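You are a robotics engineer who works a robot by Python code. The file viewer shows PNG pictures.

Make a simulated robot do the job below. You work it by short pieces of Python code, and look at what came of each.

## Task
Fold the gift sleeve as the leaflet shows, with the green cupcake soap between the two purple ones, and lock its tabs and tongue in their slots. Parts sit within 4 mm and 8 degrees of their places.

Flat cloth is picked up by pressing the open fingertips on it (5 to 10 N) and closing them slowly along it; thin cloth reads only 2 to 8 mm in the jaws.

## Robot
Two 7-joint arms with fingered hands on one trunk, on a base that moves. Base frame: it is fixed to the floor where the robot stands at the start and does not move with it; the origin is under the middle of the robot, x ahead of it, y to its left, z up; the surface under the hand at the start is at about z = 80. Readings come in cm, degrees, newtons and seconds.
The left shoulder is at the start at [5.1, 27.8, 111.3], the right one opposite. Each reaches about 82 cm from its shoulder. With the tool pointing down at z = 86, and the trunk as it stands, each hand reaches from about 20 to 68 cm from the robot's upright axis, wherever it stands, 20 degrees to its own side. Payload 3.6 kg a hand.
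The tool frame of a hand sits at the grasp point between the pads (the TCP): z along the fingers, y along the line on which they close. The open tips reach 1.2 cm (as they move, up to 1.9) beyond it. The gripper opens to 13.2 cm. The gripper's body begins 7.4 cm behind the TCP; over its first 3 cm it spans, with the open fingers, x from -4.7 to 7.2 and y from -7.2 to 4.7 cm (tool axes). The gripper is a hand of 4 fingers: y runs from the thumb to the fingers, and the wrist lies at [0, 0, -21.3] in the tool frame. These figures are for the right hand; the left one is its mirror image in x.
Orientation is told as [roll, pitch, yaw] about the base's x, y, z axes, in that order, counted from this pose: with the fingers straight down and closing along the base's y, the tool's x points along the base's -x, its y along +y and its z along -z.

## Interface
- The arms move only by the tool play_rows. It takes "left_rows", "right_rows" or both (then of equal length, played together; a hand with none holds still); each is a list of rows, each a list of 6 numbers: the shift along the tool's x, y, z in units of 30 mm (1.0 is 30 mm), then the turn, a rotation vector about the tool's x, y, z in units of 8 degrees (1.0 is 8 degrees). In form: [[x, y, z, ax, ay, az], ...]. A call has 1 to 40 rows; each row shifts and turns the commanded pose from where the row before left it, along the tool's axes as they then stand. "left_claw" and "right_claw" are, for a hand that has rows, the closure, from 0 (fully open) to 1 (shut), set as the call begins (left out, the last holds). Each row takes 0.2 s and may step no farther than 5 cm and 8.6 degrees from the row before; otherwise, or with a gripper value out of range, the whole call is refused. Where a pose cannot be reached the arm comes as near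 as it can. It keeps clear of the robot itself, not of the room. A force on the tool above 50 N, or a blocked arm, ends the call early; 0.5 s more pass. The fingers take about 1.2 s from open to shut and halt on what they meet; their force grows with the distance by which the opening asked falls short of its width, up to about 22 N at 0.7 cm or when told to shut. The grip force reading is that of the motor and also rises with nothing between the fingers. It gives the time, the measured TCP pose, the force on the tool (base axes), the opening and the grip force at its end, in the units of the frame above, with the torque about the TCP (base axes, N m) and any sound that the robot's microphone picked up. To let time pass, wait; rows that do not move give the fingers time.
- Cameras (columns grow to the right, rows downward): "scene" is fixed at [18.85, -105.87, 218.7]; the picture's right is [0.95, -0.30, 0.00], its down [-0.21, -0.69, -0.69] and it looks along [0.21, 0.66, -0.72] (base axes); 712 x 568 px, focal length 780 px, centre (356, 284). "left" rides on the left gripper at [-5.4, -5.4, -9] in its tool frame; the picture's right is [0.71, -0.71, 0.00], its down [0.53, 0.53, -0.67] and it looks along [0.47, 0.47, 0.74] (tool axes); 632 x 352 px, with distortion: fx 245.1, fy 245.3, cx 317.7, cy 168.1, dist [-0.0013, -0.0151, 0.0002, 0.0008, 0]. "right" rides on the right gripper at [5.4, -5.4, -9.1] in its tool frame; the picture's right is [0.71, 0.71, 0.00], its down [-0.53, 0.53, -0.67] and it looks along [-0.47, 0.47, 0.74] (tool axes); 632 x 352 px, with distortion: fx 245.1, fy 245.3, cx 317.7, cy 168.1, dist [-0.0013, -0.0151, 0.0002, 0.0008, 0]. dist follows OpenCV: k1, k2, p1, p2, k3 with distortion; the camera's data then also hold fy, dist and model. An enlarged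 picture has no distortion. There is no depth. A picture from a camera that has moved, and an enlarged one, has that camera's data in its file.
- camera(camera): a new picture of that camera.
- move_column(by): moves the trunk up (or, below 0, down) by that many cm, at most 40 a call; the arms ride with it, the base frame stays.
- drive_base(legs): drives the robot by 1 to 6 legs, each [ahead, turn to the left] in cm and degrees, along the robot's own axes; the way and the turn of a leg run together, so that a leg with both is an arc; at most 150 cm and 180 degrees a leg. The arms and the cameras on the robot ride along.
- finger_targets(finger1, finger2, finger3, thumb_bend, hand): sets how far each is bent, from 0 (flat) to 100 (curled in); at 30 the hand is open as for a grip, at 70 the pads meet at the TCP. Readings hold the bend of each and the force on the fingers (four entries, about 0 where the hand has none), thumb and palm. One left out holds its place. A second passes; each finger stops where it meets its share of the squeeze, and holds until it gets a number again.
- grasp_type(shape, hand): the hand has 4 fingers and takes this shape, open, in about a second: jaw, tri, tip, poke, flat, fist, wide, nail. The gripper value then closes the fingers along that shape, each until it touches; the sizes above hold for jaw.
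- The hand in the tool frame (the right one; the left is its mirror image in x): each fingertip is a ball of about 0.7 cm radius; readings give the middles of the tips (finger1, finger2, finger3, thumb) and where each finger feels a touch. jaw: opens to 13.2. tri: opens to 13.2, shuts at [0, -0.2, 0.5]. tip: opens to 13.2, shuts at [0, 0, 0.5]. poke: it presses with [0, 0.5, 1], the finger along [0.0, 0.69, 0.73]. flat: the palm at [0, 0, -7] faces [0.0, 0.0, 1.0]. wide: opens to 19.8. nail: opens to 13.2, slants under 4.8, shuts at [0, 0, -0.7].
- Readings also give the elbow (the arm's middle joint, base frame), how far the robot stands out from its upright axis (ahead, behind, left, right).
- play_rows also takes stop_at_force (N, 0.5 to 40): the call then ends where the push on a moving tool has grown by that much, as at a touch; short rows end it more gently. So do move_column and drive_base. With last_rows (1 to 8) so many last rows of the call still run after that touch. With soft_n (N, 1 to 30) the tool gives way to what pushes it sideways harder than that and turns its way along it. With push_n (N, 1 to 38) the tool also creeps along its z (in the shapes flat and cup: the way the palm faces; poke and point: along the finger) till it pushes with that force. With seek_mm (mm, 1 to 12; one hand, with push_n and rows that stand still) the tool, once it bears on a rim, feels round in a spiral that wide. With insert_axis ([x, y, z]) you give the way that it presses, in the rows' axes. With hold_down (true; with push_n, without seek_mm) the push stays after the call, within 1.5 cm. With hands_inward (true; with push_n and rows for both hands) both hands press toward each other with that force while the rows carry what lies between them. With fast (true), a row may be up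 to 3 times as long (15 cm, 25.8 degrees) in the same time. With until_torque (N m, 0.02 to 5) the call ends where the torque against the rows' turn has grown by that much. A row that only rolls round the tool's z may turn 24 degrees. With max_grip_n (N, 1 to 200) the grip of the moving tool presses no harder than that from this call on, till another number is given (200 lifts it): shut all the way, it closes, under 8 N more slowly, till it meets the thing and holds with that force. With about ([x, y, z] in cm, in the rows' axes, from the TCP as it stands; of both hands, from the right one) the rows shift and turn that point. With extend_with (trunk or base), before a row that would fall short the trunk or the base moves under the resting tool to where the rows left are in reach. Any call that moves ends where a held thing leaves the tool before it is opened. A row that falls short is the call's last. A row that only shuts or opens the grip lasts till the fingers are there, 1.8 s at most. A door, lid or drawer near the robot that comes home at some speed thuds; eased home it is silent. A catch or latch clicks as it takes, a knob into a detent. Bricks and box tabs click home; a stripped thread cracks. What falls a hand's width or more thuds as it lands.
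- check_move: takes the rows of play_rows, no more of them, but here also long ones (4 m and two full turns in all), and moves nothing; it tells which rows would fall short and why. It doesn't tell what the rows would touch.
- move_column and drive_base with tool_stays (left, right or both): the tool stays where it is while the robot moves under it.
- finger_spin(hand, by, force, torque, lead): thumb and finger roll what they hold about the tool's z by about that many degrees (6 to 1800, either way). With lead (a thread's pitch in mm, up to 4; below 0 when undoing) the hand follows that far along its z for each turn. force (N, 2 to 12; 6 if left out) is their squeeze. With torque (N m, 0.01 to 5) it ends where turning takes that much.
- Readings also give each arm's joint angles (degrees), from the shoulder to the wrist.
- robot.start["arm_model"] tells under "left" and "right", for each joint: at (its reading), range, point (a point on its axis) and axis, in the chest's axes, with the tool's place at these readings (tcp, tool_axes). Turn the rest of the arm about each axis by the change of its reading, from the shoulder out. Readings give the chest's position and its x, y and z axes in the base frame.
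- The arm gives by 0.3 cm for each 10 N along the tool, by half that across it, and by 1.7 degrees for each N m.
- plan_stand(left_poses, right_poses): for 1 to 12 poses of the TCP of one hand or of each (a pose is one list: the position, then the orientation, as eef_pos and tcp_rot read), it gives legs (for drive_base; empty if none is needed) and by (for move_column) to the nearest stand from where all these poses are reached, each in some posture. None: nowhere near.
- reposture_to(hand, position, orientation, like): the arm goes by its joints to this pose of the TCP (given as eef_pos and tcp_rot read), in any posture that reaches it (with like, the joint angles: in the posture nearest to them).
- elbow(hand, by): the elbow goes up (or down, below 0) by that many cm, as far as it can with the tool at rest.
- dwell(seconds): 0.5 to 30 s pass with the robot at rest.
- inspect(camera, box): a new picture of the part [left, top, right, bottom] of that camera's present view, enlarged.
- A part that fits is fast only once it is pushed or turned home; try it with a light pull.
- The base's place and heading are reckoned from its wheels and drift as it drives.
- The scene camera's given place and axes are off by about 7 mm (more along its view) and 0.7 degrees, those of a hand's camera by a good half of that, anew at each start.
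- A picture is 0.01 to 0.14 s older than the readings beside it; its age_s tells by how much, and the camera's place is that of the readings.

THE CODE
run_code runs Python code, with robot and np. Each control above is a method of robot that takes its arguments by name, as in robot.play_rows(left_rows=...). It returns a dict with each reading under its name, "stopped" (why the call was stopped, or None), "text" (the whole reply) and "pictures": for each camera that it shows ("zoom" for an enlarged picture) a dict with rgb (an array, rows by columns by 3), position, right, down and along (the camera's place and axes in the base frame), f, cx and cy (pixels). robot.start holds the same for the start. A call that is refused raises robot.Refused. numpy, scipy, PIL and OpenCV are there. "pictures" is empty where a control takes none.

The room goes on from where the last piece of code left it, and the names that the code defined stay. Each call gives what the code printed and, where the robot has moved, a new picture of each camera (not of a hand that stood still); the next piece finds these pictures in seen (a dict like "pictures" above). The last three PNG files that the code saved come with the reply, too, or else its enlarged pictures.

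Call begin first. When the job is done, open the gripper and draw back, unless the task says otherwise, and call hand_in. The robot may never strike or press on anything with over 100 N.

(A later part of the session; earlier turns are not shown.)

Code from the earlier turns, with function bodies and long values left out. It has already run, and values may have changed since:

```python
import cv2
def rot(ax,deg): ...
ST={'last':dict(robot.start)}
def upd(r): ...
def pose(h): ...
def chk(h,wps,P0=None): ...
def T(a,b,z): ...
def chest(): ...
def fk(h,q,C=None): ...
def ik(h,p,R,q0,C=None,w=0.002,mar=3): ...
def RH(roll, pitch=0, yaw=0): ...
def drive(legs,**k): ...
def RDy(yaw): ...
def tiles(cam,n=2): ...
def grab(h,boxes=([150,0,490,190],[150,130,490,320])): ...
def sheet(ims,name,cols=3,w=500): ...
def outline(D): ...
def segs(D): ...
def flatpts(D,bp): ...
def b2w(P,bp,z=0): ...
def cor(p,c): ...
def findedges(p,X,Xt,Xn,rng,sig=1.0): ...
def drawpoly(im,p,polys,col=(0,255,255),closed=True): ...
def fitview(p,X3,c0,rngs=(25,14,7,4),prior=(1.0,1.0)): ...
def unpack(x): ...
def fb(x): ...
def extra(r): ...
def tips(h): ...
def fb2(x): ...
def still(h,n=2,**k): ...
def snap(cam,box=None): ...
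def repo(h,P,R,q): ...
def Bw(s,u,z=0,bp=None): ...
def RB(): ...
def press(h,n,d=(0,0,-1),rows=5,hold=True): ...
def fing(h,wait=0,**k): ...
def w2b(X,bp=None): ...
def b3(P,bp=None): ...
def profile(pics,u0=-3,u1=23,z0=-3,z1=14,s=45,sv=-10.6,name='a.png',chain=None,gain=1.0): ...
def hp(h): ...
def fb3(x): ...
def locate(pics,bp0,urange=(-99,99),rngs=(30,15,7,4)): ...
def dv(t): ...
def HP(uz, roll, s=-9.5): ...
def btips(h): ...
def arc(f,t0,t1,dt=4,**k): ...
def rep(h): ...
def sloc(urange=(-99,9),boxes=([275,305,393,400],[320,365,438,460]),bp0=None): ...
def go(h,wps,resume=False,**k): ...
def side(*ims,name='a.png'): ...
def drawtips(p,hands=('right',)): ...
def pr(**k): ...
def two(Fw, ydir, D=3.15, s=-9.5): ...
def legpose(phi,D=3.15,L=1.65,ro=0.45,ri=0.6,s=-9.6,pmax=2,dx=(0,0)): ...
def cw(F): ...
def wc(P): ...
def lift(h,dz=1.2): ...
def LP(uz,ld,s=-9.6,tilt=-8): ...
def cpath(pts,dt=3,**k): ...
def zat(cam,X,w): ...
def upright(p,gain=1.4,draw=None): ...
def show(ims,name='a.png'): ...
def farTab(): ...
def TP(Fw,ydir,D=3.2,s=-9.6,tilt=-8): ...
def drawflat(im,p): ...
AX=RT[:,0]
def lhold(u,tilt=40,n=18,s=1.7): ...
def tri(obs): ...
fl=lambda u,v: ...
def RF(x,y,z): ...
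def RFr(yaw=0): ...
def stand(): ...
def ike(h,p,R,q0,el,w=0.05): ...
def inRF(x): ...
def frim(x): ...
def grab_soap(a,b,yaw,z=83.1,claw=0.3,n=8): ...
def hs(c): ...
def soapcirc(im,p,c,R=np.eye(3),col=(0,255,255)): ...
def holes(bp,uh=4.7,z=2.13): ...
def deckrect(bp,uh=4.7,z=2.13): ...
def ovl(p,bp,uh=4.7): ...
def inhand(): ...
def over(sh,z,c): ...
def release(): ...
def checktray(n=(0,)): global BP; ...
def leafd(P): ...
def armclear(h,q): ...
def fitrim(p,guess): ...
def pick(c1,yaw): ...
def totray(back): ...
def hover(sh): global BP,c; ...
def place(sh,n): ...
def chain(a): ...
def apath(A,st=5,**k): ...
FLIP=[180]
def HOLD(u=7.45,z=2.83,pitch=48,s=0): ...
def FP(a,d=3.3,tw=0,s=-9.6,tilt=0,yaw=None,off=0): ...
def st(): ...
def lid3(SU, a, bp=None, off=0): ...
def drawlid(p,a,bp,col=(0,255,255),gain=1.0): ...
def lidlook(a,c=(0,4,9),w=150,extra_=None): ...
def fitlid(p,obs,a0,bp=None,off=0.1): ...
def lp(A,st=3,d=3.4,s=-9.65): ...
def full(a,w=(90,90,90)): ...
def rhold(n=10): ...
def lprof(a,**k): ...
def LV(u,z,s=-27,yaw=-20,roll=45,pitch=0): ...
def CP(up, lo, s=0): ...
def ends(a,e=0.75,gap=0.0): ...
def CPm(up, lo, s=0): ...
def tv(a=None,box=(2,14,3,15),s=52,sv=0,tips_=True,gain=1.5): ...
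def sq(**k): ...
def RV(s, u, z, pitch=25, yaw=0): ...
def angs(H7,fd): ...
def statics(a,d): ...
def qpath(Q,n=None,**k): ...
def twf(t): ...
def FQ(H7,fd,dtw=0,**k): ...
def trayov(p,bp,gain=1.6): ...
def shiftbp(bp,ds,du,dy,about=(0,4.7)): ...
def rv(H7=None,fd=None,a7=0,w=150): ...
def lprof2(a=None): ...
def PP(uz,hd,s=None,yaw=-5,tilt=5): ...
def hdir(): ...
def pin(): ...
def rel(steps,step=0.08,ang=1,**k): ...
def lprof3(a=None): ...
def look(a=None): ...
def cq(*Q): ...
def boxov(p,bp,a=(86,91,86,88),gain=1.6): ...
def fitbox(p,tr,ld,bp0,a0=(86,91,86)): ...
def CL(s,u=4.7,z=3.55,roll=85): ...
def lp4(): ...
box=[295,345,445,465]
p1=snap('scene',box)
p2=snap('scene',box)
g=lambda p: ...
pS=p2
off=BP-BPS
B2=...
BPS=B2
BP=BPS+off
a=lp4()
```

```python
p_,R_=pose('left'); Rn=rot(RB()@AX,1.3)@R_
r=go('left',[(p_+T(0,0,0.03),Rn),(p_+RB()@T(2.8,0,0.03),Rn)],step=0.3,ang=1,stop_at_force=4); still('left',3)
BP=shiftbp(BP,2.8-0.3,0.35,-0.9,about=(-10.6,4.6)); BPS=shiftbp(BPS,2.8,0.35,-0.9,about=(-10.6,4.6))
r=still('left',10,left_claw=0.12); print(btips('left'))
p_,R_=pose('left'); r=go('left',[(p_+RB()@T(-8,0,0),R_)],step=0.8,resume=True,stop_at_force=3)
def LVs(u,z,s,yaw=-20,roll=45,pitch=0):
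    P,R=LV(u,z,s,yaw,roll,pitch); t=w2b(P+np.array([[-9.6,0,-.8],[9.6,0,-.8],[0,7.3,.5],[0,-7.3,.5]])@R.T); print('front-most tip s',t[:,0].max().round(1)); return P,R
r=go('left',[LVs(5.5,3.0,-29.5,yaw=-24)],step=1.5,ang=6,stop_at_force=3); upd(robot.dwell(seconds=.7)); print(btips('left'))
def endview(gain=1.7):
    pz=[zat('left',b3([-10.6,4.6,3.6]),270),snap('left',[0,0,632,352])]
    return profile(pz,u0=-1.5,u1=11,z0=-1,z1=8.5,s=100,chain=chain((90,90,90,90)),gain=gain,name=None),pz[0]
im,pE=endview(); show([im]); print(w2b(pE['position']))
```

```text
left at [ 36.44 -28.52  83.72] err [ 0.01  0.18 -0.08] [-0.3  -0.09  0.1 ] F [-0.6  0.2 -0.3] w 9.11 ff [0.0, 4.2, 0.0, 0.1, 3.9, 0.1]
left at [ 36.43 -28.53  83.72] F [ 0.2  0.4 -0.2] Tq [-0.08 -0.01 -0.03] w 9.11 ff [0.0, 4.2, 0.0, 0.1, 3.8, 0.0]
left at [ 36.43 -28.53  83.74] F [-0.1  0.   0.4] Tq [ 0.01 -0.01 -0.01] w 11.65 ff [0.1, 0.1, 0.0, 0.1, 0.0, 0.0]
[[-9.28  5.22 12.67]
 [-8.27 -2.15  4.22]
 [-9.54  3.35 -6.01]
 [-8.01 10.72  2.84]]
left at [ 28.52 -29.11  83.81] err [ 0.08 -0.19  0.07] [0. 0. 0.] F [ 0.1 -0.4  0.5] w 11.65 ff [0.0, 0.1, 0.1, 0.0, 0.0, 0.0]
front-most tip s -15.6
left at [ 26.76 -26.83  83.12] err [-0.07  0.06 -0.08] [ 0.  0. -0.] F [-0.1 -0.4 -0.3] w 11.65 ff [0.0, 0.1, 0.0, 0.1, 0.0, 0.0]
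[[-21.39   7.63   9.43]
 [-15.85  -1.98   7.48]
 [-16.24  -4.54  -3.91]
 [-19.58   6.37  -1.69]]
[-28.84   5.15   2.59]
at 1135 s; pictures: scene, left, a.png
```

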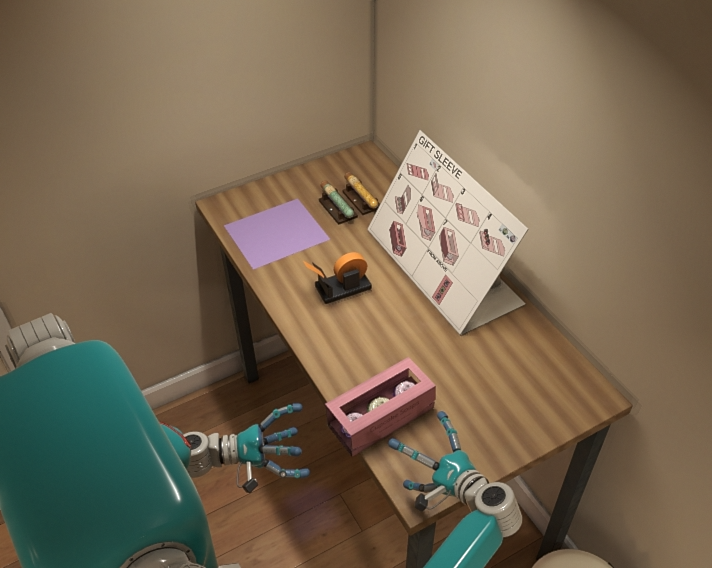

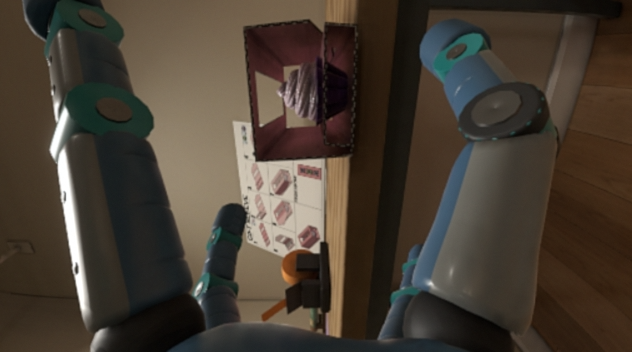

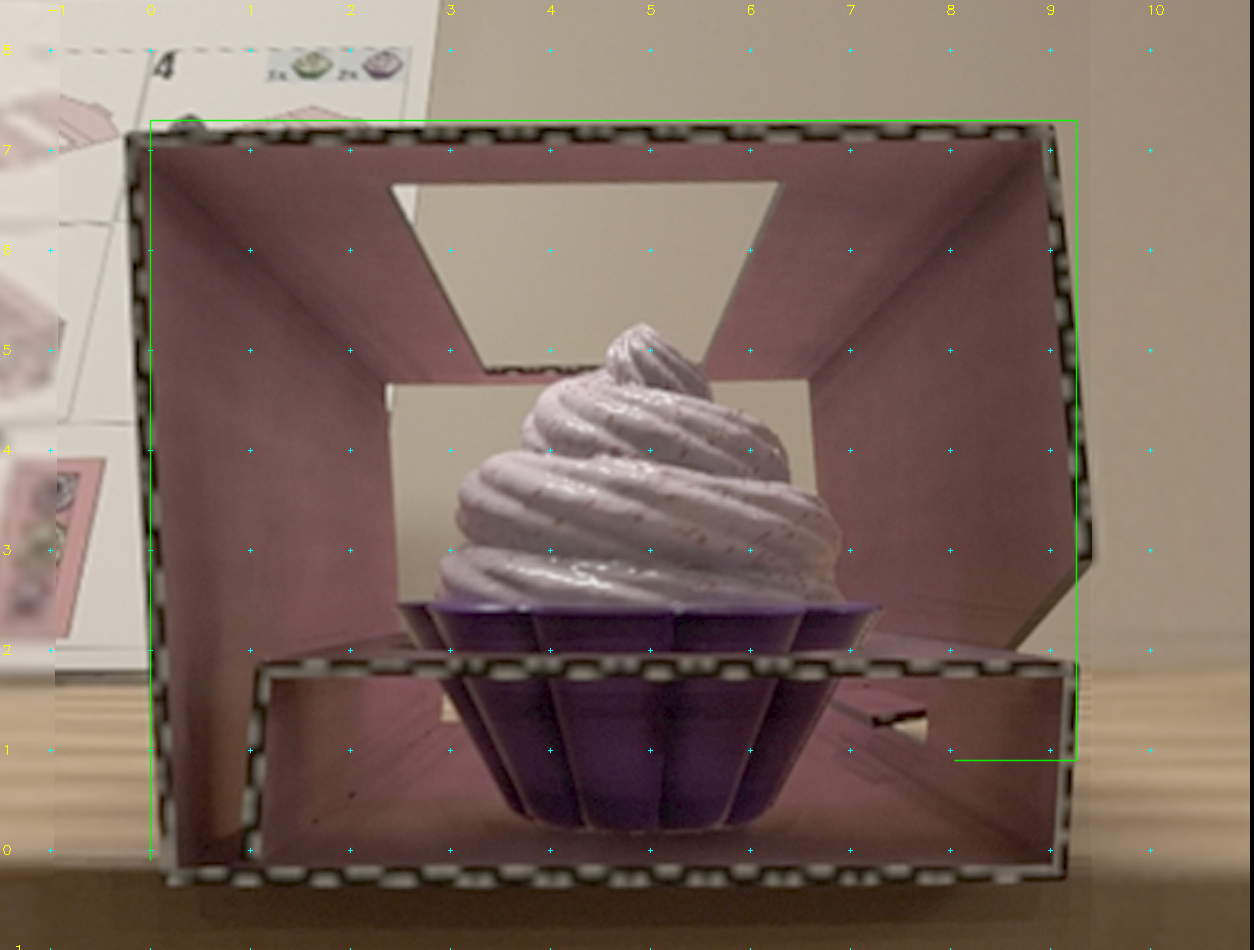

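```python
BP=shiftbp(BP,0.15,0.17,1.9,about=(-10.6,4.6))
pS=snap('scene',[305,345,455,465]); 
BPS=BP+np.array([0.2,0.5,0,-0.2])
show([(255*(pS['rgb']/255.)**(1/1.5)).astype(np.uint8),boxov(pS,BPS,(87.4,92.5,85.4,85))],'a.png')
pR=snap('right',[200,0,440,200]); im,pE=endview(); show([cv2.resize(im,None,fx=0.6,fy=0.6),boxov(pR,BP,(87.4,92.5,85.4,85))],'b.png'); print(BP)
```

```text
[ 44.86 -23.64  80.2    4.7 ]
at 1135 s; pictures: a.png, b.png
```

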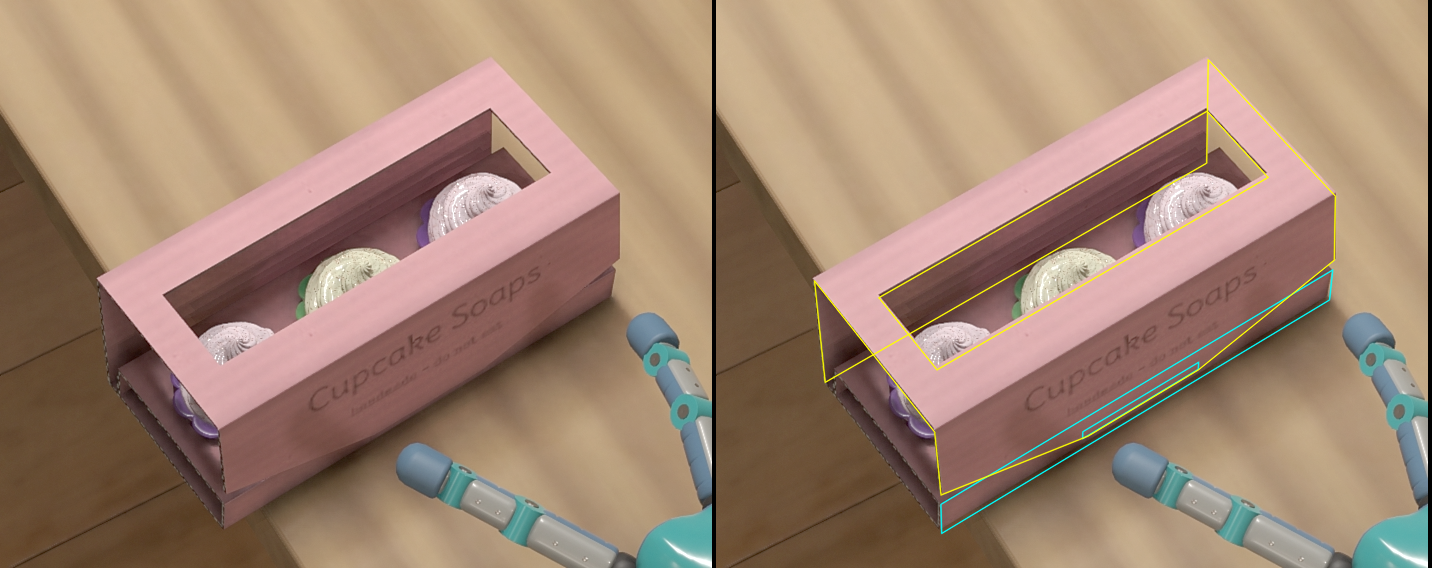

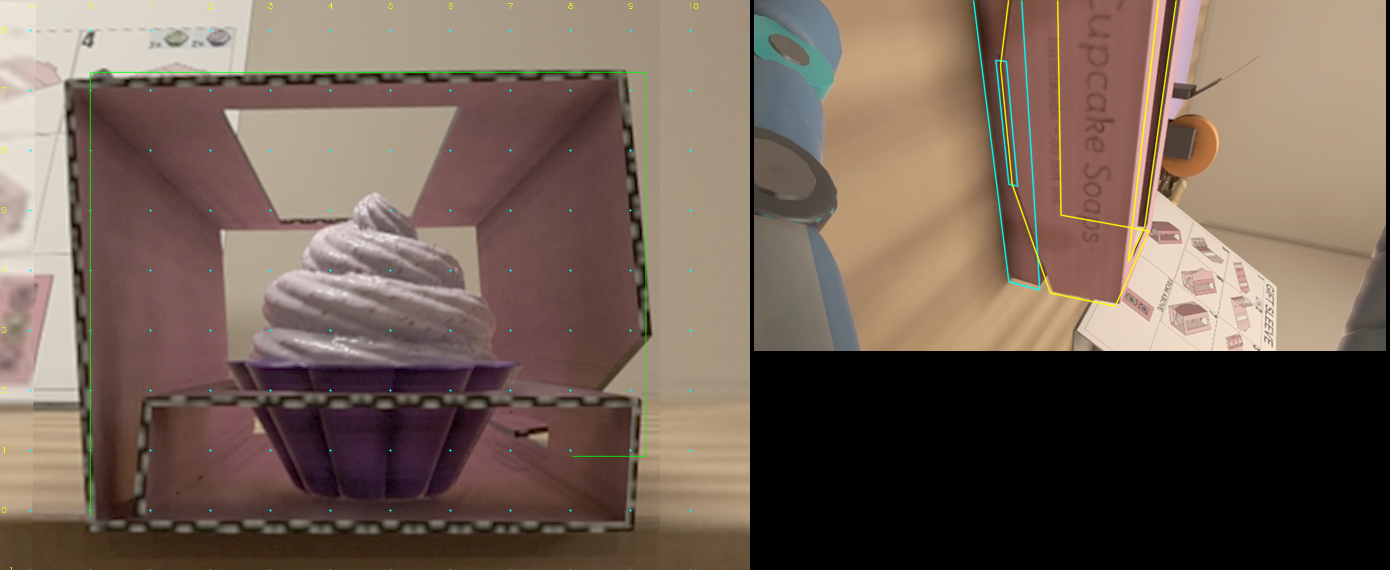

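```python
AC=[87.4,92.3,85.5]; D=3.1; S0=-9.75; FLIP[0]=0
r=still('left',8,left_claw=0.87,max_grip_n=200)
W=[FP(AC,d=D,s=-17,yaw=-5,tilt=5)]
r=chk('left',W+[FP(AC,d=D,s=S0,yaw=-5,tilt=5)])
r=go('left',W,step=1.5,ang=7,stop_at_force=4)
r=go('left',[FP(AC,d=D,s=-12,yaw=-5,tilt=5),FP(AC,d=D,s=S0,yaw=-5,tilt=5)],step=0.5,stop_at_force=2,cmd=True); upd(robot.dwell(seconds=.5)); print(btips('left'))
look(AC+[85])
```

```text
left at [ 26.8  -26.69  83.11] F [-0.2 -0.3  0.7] Tq [ 0.01 -0.02  0.  ] w 1.82 ff [0.0, 0.1, 0.0, 0.1, 0.1, 0.1]
every row is in reach
left fingertips at the last pose, as now bent (base frame): [[40.7, -26.6, 75.4], [42.8, -26.6, 84.6], [41.5, -24.7, 94.0], [41.6, -23.7, 84.3]]
left at [ 28.12 -34.35  84.53] err [-0.06 -0.08  0.03] [0.36 0.08 0.29] F [-0.7  0.4  0.6] w 1.82 ff [0.0, 0.0, 0.1, 0.0, 0.0, 0.1]
left at [ 35.3  -33.79  84.38] err [-0.11 -0.11 -0.12] [0.07 0.21 0.29] F [0.2 0.1 0. ] w 1.82 ff [0.0, 0.0, 0.0, 0.1, 0.0, 0.0]
[[-11.8   10.25  -4.86]
 [ -9.74  10.78   4.25]
 [-10.33   8.53  13.68]
 [-10.     7.72   3.98]]
at 1147 s; pictures: scene, left, a.png
```

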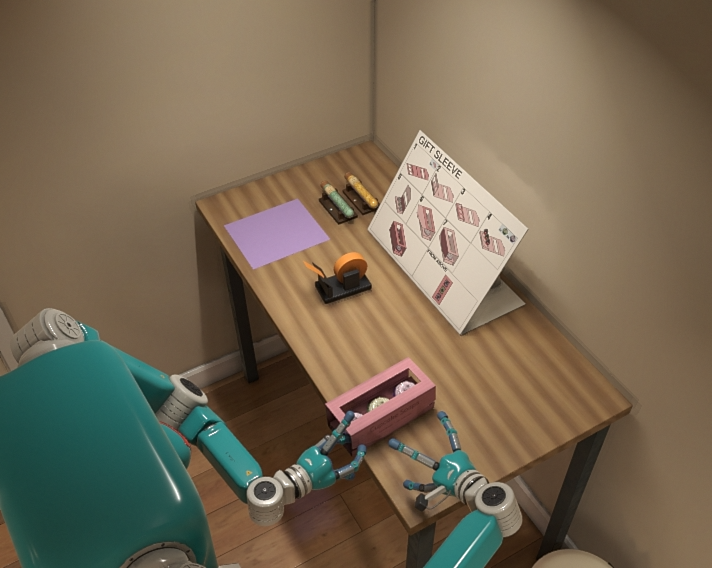

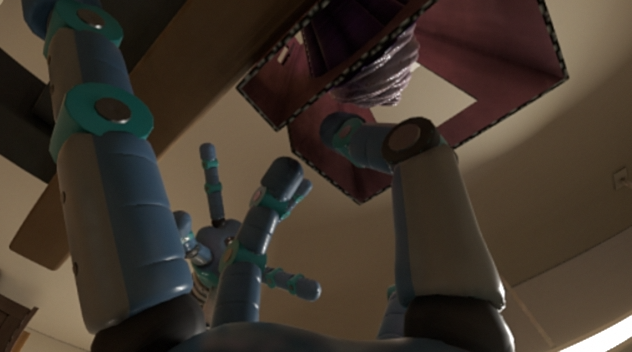

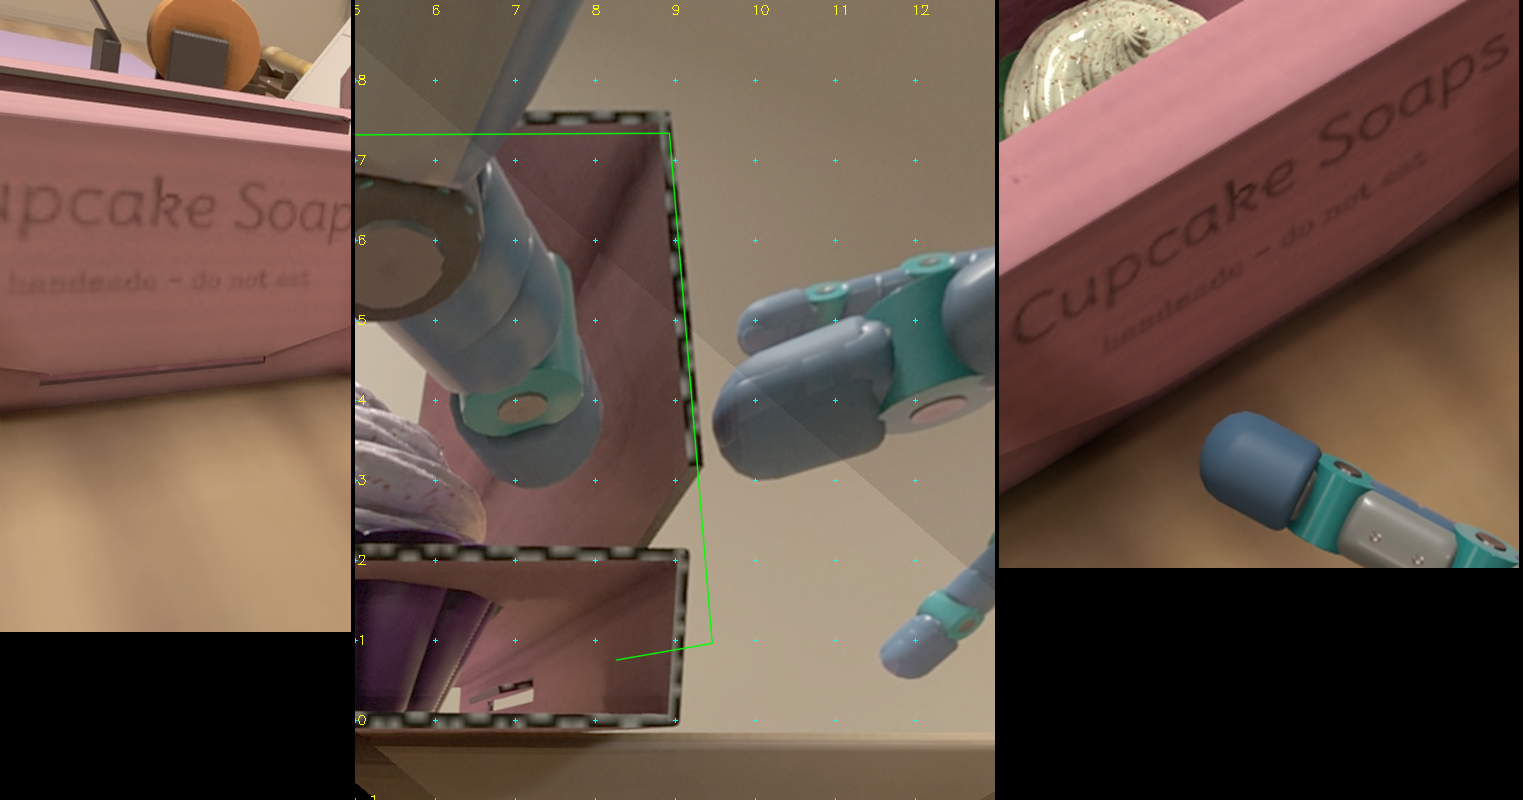

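```python
r=rel([(-0.1,0.08,0)],step=0.1)
r=still('left',8,left_claw=1.0); r=fing('left',wait=0.8,finger1=0,finger3=0); print(pin(),hdir())
r=rel([(0.12,-0.12,4),(0.3,0.03,4),(0.3,0.08,3)],step=0.05,ang=0.7,stop_at_force=3.5); look(list(angs((10.6,1.2),-76))+[88])
```

```text
left at [ 35.39 -33.63  84.5 ] F [ 0.2 -0.  -0.3] Tq [ 0.03 -0.01 -0.03] w 1.82 ff [0.0, 0.0, 0.0, 0.1, 0.2, 0.0]
[-9.76  9.09  4.24] -84.9
left at [ 35.41 -33.63  84.49] F [ 0.4  1.4 -0.4] Tq [-0.02 -0.02 -0.02] w 0.03 ff [0.0, 20.4, 0.0, 0.0, 20.6, 0.0]
left tips [[-9.85, -0.06, -1.23], [0.0, 0.33, 0.44], [9.63, -0.04, -0.97], [0.01, -0.46, 0.54]] bend [0.0, 71.0, 5.0, 71.0] ff [0.0, 20.6, 0.0, 0.0, 20.9, 0.1]
[-9.75  9.07  4.24] -84.92218078384646
left at [ 35.48 -34.3   84.33] F [ 0.5 -0.   0.9] Tq [-0.   -0.02  0.02] w 8.5 ff [0.1, 20.5, 0.1, 0.0, 20.8, 0.1]
[-9.74  9.76  4.07] -74.3
at 1159 s; pictures: scene, left, a.png
```

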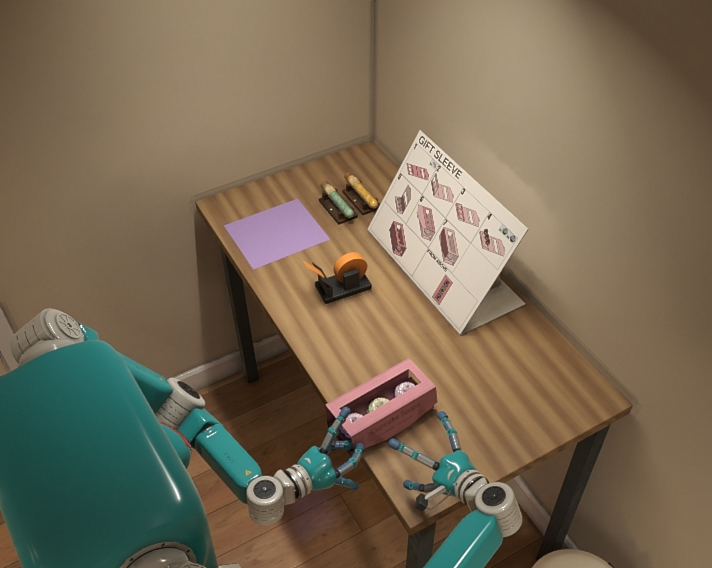

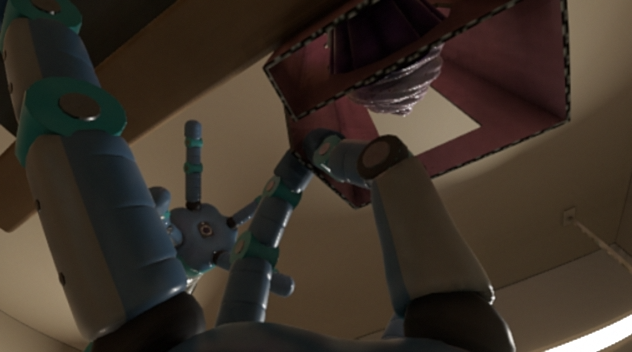

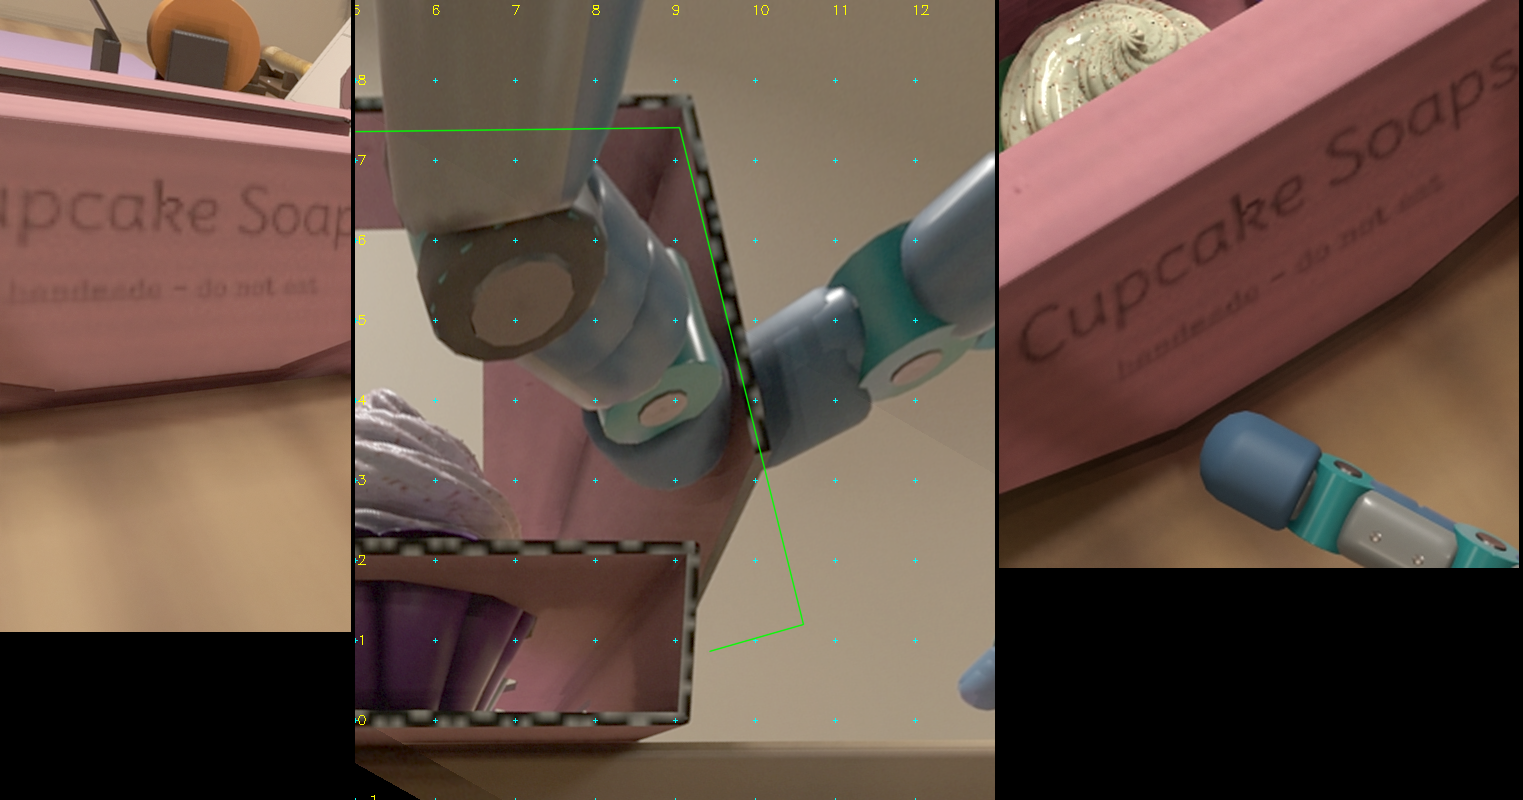

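```python
D=3.45; S0=pin()[0]; REST=np.array([67.,78,87.])
r=rel([(0.3,0.0,1)],step=0.08,stop_at_force=3)
r=go('left',qpath([(10.85,1.35,-76),(10.9,3.1,-68),(9.95,3.3,-61)],s=S0,tilt=9),step=0.25,ang=1.5,stop_at_force=3); still('left',3)
def lprof3(a=None,u0=4,u1=12):
    return profile(hp('left'),u0=u0,u1=u1,z0=-1,z1=9,s=80,chain=None if a is None else chain(a),gain=1.7,name=None)
r=go('left',qpath([(9.95,3.3,-61),(9.9,2.4,-57)],s=S0,tilt=12),step=0.12,ang=1.2,stop_at_force=4); still('left',6); print(pin(),hdir()); look(list(angs((9.9,2.4),-57))+[115])
```

```text
left at [ 35.54 -34.52  84.5 ] F [-1.5 -0.1  0.5] Tq [ 0.02 -0.    0.  ] w 8.5 ff [0.0, 20.9, 0.1, 0.1, 21.1, 0.0]
[-9.71  9.98  4.23] -73.3
left at [ 35.3  -33.14  86.14] err [-0.07 -0.14 -0.02] [ 0.03 -0.18 -0.17] F [ 0.2 -1.   1.6] w 8.5 ff [0.0, 22.1, 0.0, 0.0, 21.4, 0.0]
left at [ 35.29 -33.14  86.13] F [ 1.  -0.8  1.4] Tq [ 0.05 -0.01 -0.04] w 8.5 ff [0.0, 22.1, 0.0, 0.0, 21.5, 0.0]
left at [ 35.45 -32.59  85.25] err [0.1  0.15 0.06] [-0.09 -0.23  0.4 ] F [-0.  -1.4  1.1] w 8.51 ff [0.0, 23.9, 0.0, 0.0, 22.6, 0.1]
left at [ 35.45 -32.59  85.23] F [-0.1 -0.6  1.8] Tq [ 0.09 -0.1  -0.03] w 8.51 ff [0.1, 23.6, 0.0, 0.0, 22.4, 0.1]
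[-9.64  8.15  4.94] -19.159784148905217
at 1175 s; pictures: scene, left, a.png
```

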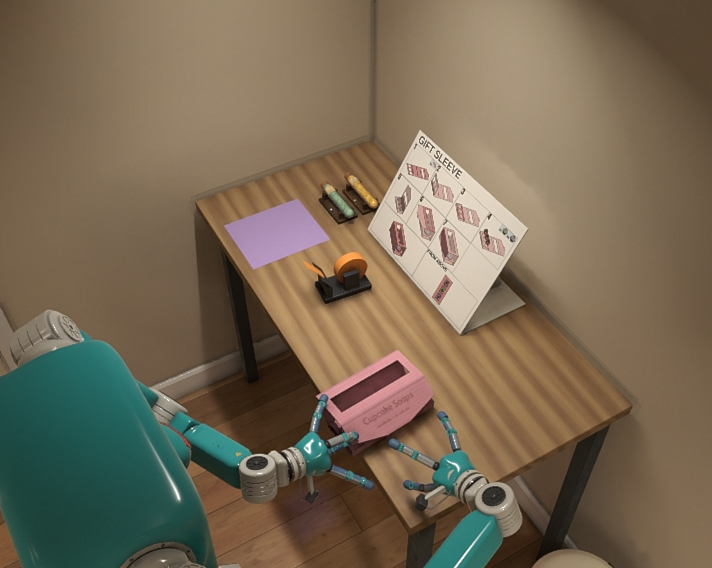

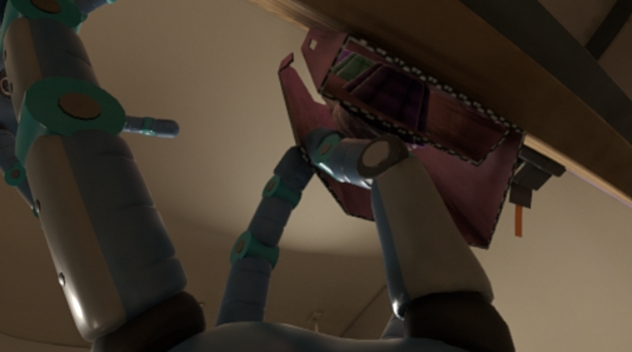

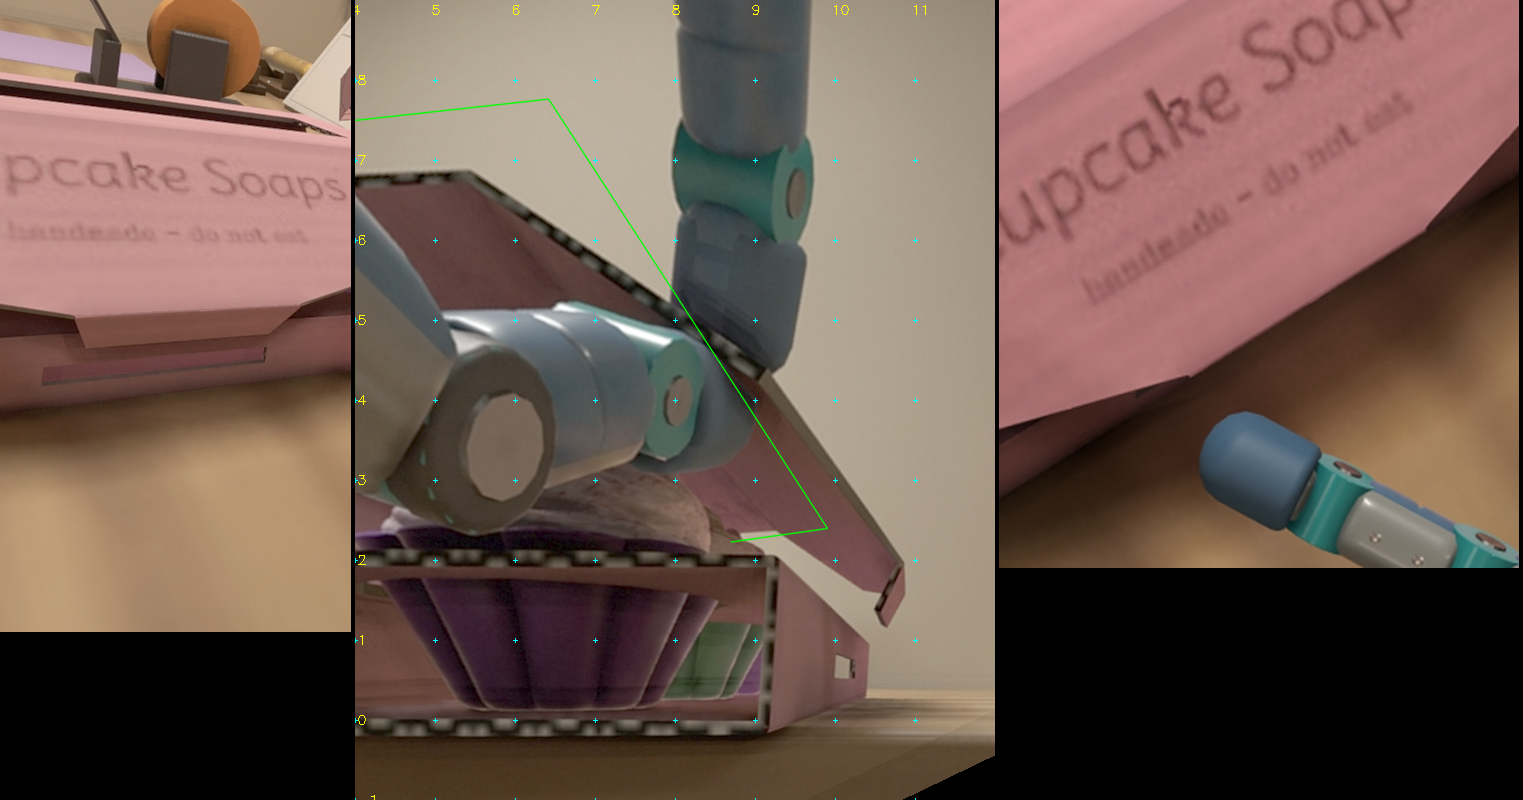

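```python
r=rel([(0,0.75,-6),(0.05,0.0,-27)],step=0.2,ang=2,stop_at_force=4); look()
```

```text
left at [ 35.57 -32.75  85.93] F [-0.7 -0.7  0.8] Tq [-0.02 -0.04 -0.04] w 8.5 ff [0.0, 20.7, 0.0, 0.0, 20.4, 0.0]
[-9.56  8.25  5.65] -51.9
at 1181 s; pictures: scene, left, a.png
```

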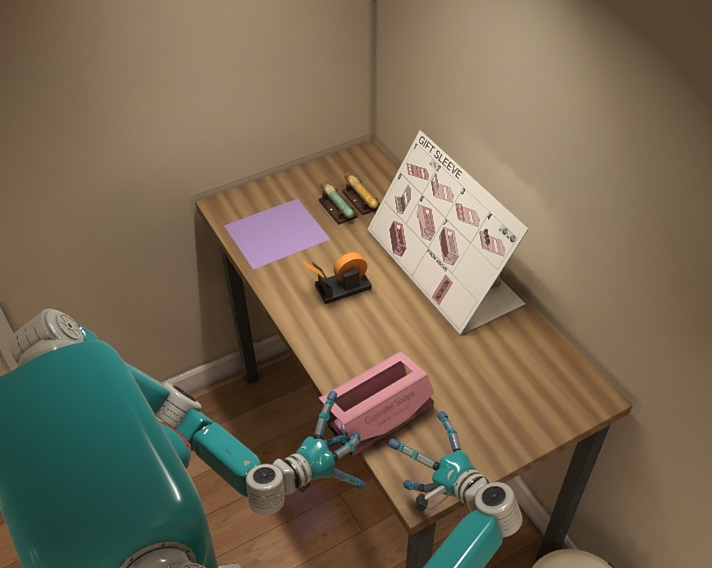

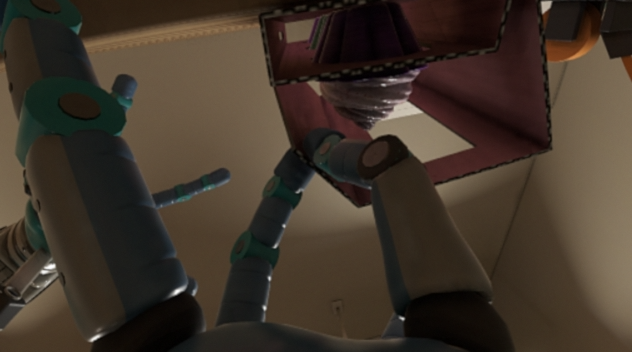

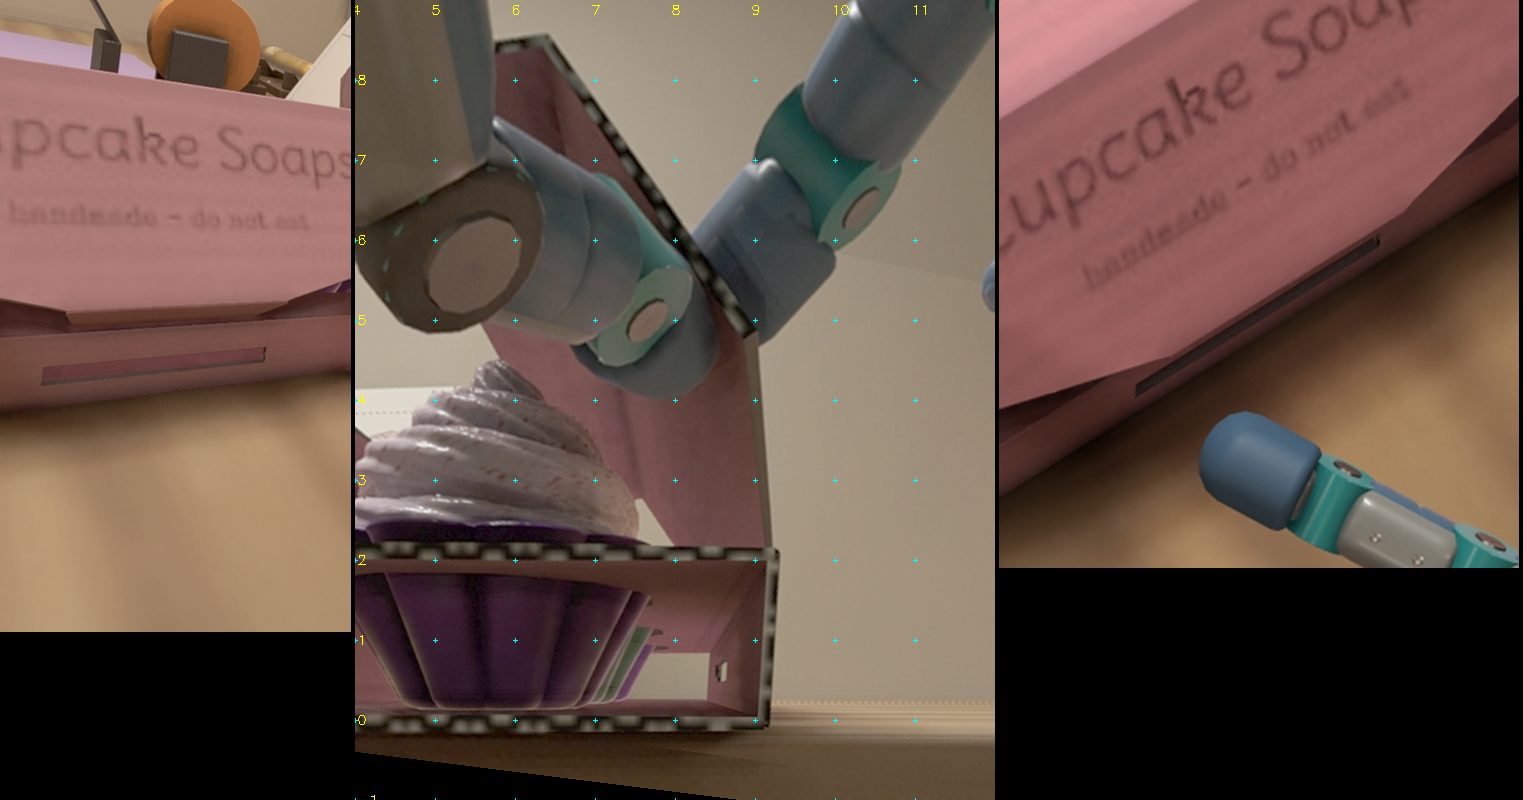

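```python
r=rel([(-0.33,-0.1,1),(0,-0.72,3)],step=0.07,ang=1,stop_at_force=6.5); look()
```

```text
left at [ 35.43 -32.44  85.17] F [-1.4 -1.4  0.6] Tq [ 0.03 -0.03 -0.03] w 8.5 ff [0.1, 21.5, 0.0, 0.1, 20.2, 0.1]
[-9.67  7.92  4.88] -48.3
at 1185 s; pictures: scene, left, a.png
```

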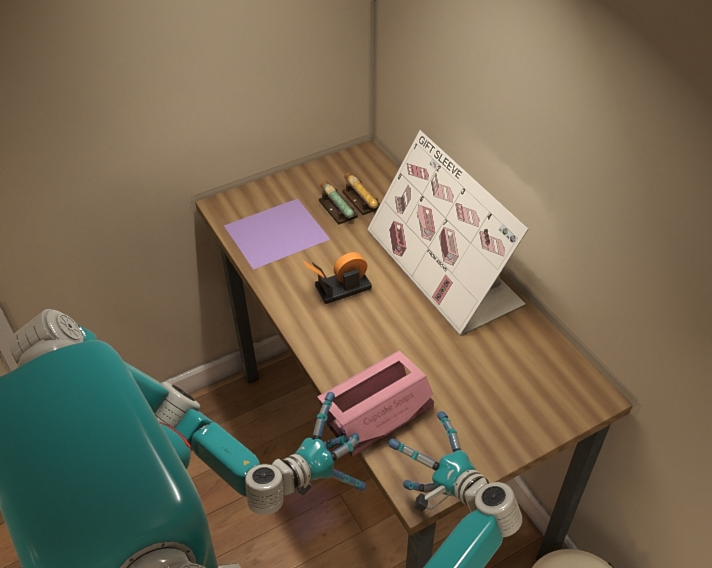

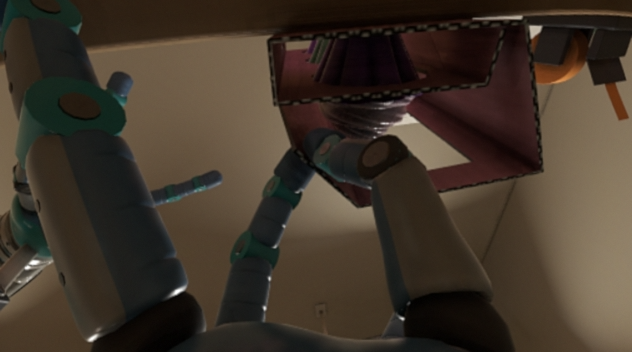

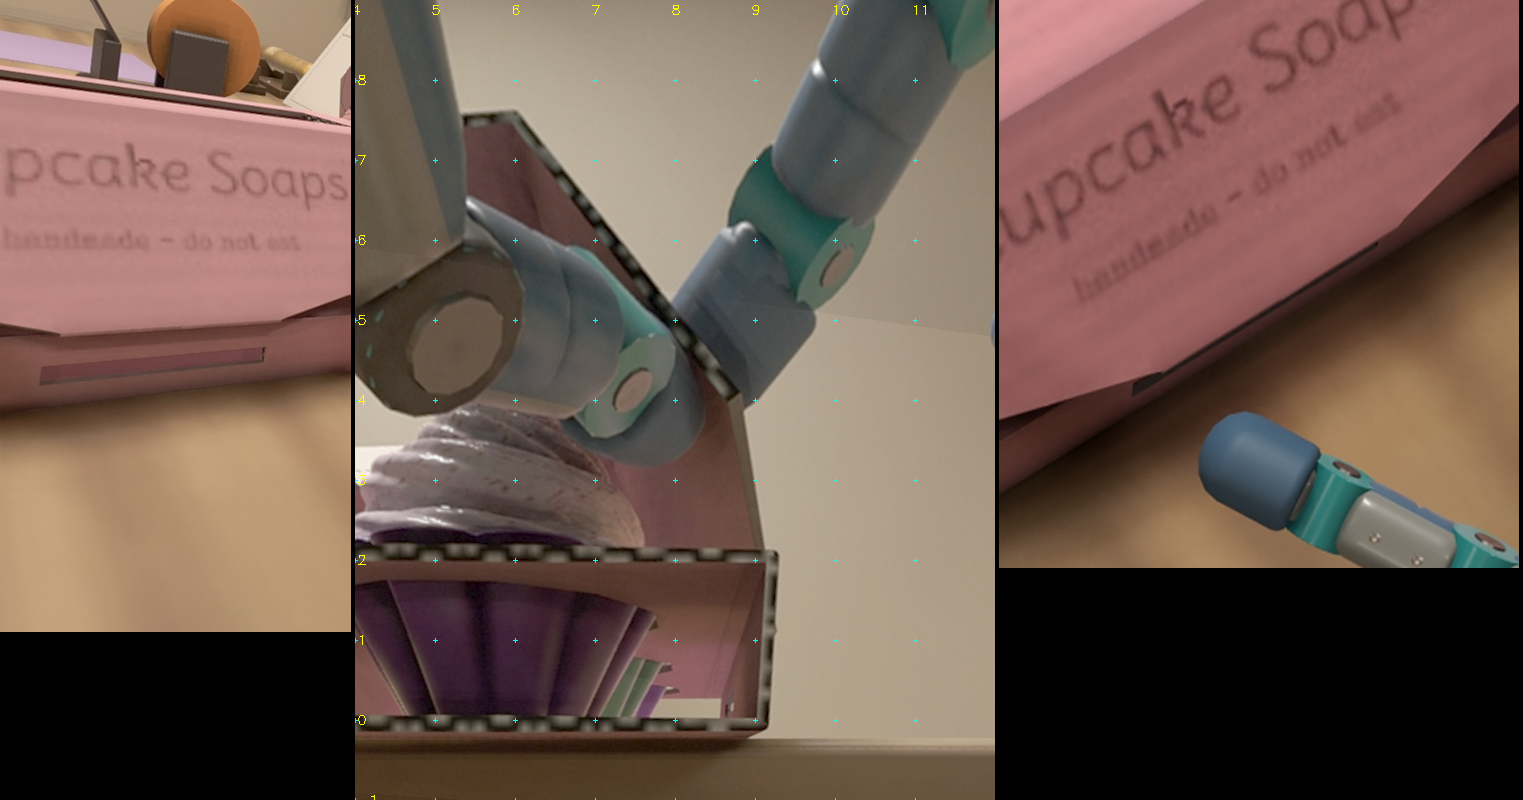

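```python
r=rel([(-0.05,-0.22,0)],step=0.04,stop_at_force=6.5); look()
```

```text
left at [ 35.46 -32.42  84.87] F [ 0.3 -0.6  2. ] Tq [ 0.01  0.02 -0.01] w 8.5 ff [0.0, 22.1, 0.0, 0.1, 19.4, 0.1]
[-9.65  7.91  4.58] -48.3
at 1188 s; pictures: scene, a.png
```

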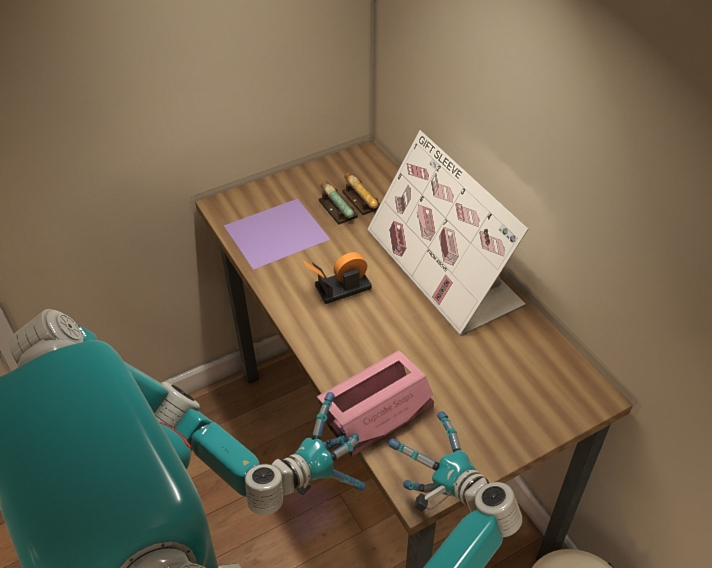

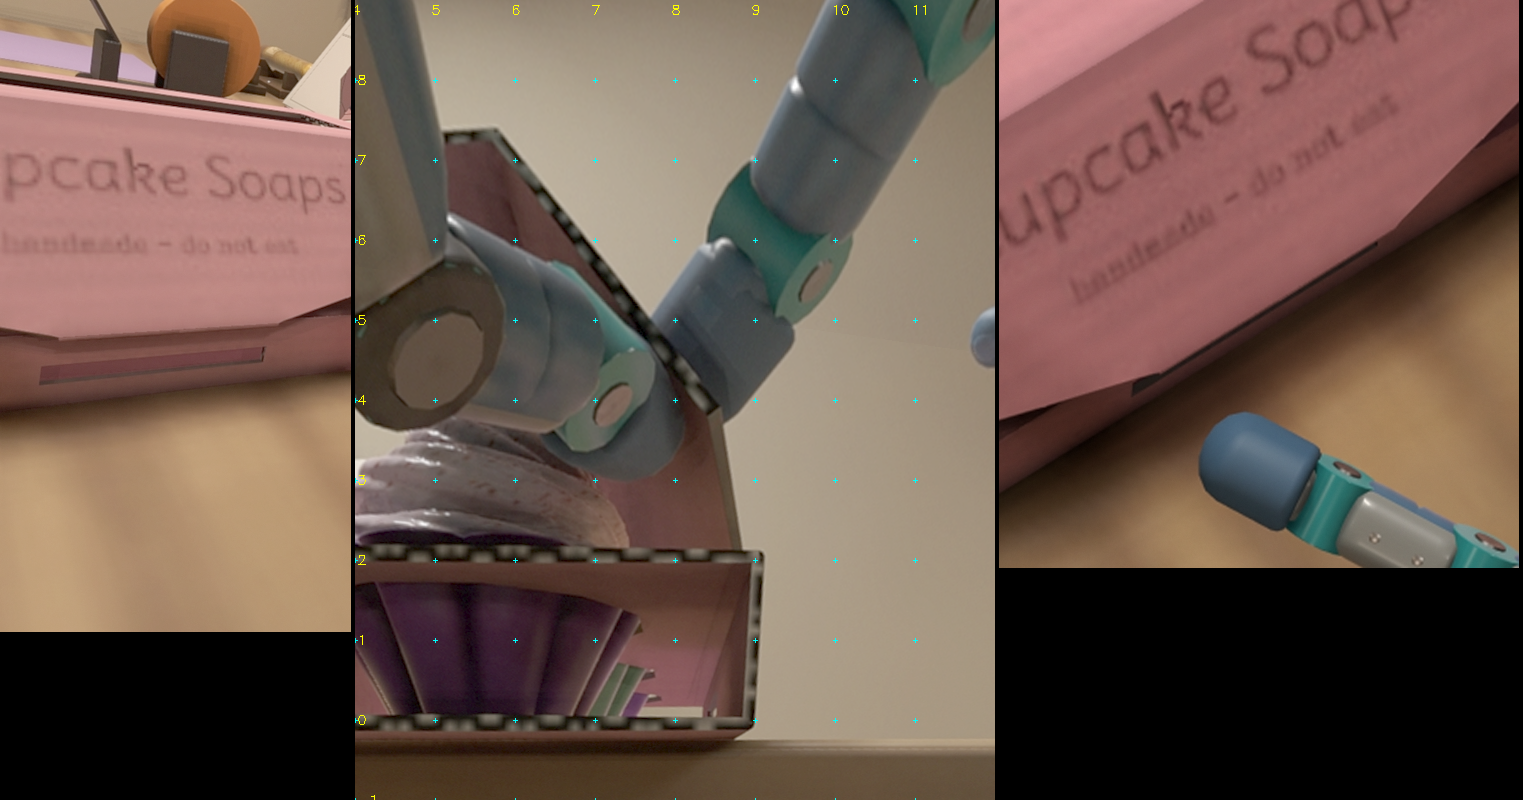

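```python
S0=pin()[0]; D=3.45
r=rel([(0,1.2,0)],step=0.2)
A=[(66,96,63,-2,-5,12),(66,85,60,0,-5,8),(66,74,59,0,-3,5)]
r=go('left',[lp([A[0],A[0]],d=D,s=S0)[0]]+lp(A,st=2.5,d=D,s=S0),step=0.5,ang=2.5,stop_at_force=4); still('left',4)
p_,R_=pose('right'); r=go('right',[(p_+T(0,0,4),R_)],step=2,quiet=True)
r=upd(robot.grasp_type(shape='fist',hand='right')); r=fing('right',wait=2,finger1=45,finger2=45,finger3=100,thumb_bend=100); r=fing('right',wait=1.5,finger1=45,finger2=45,finger3=100,thumb_bend=100)
def lprof(a,**k):
    kk=dict(u0=-6,u1=14,z0=-1,z1=16,s=36,gain=1.6,name=None); kk.update(k); return profile(hp('left'),chain=chain(a),**kk)
p=lidlook((66,74,59,95),c=(0,3,8),extra_=[lprof((66,74,59,95))])
```

```text
left at [ 35.47 -32.31  86.16] F [ 0.4 -1.3  0. ] Tq [-0.   -0.02 -0.03] w 8.5 ff [0.1, 21.0, 0.0, 0.0, 20.4, 0.0]
[-9.63  7.8   5.87] -48.3
left at [ 35.29 -31.82  91.65] err [-0.06 -0.04 -0.09] [-0.41 -0.03 -0.25] F [-0.6  0.  -0.5] w 8.5 ff [0.0, 20.0, 0.1, 0.1, 20.4, 0.0]
left at [ 35.31 -31.83  91.64] F [-0.7  0.7  0.1] Tq [0.03 0.03 0.02] w 8.5 ff [0.1, 19.9, 0.0, 0.1, 20.3, 0.0]
right tips [[4.75, -0.06, 0.51], [-0.07, 4.69, 0.47], [1.21, 0.02, -2.32], [0.0, 2.5, -3.75]] bend [45.0, 45.0, 90.0, 100.0] ff [0.0, 0.0, 0.0, 0.1, 0.0, 0.0]
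right tips [[4.75, -0.06, 0.51], [-0.07, 4.69, 0.47], [1.22, -0.02, -2.6], [0.0, 2.5, -3.75]] bend [45.0, 45.0, 91.0, 100.0] ff [0.1, 0.0, 0.0, 0.0, 0.0, 0.0]
at 1204 s; pictures: scene, right, left, a.png
```

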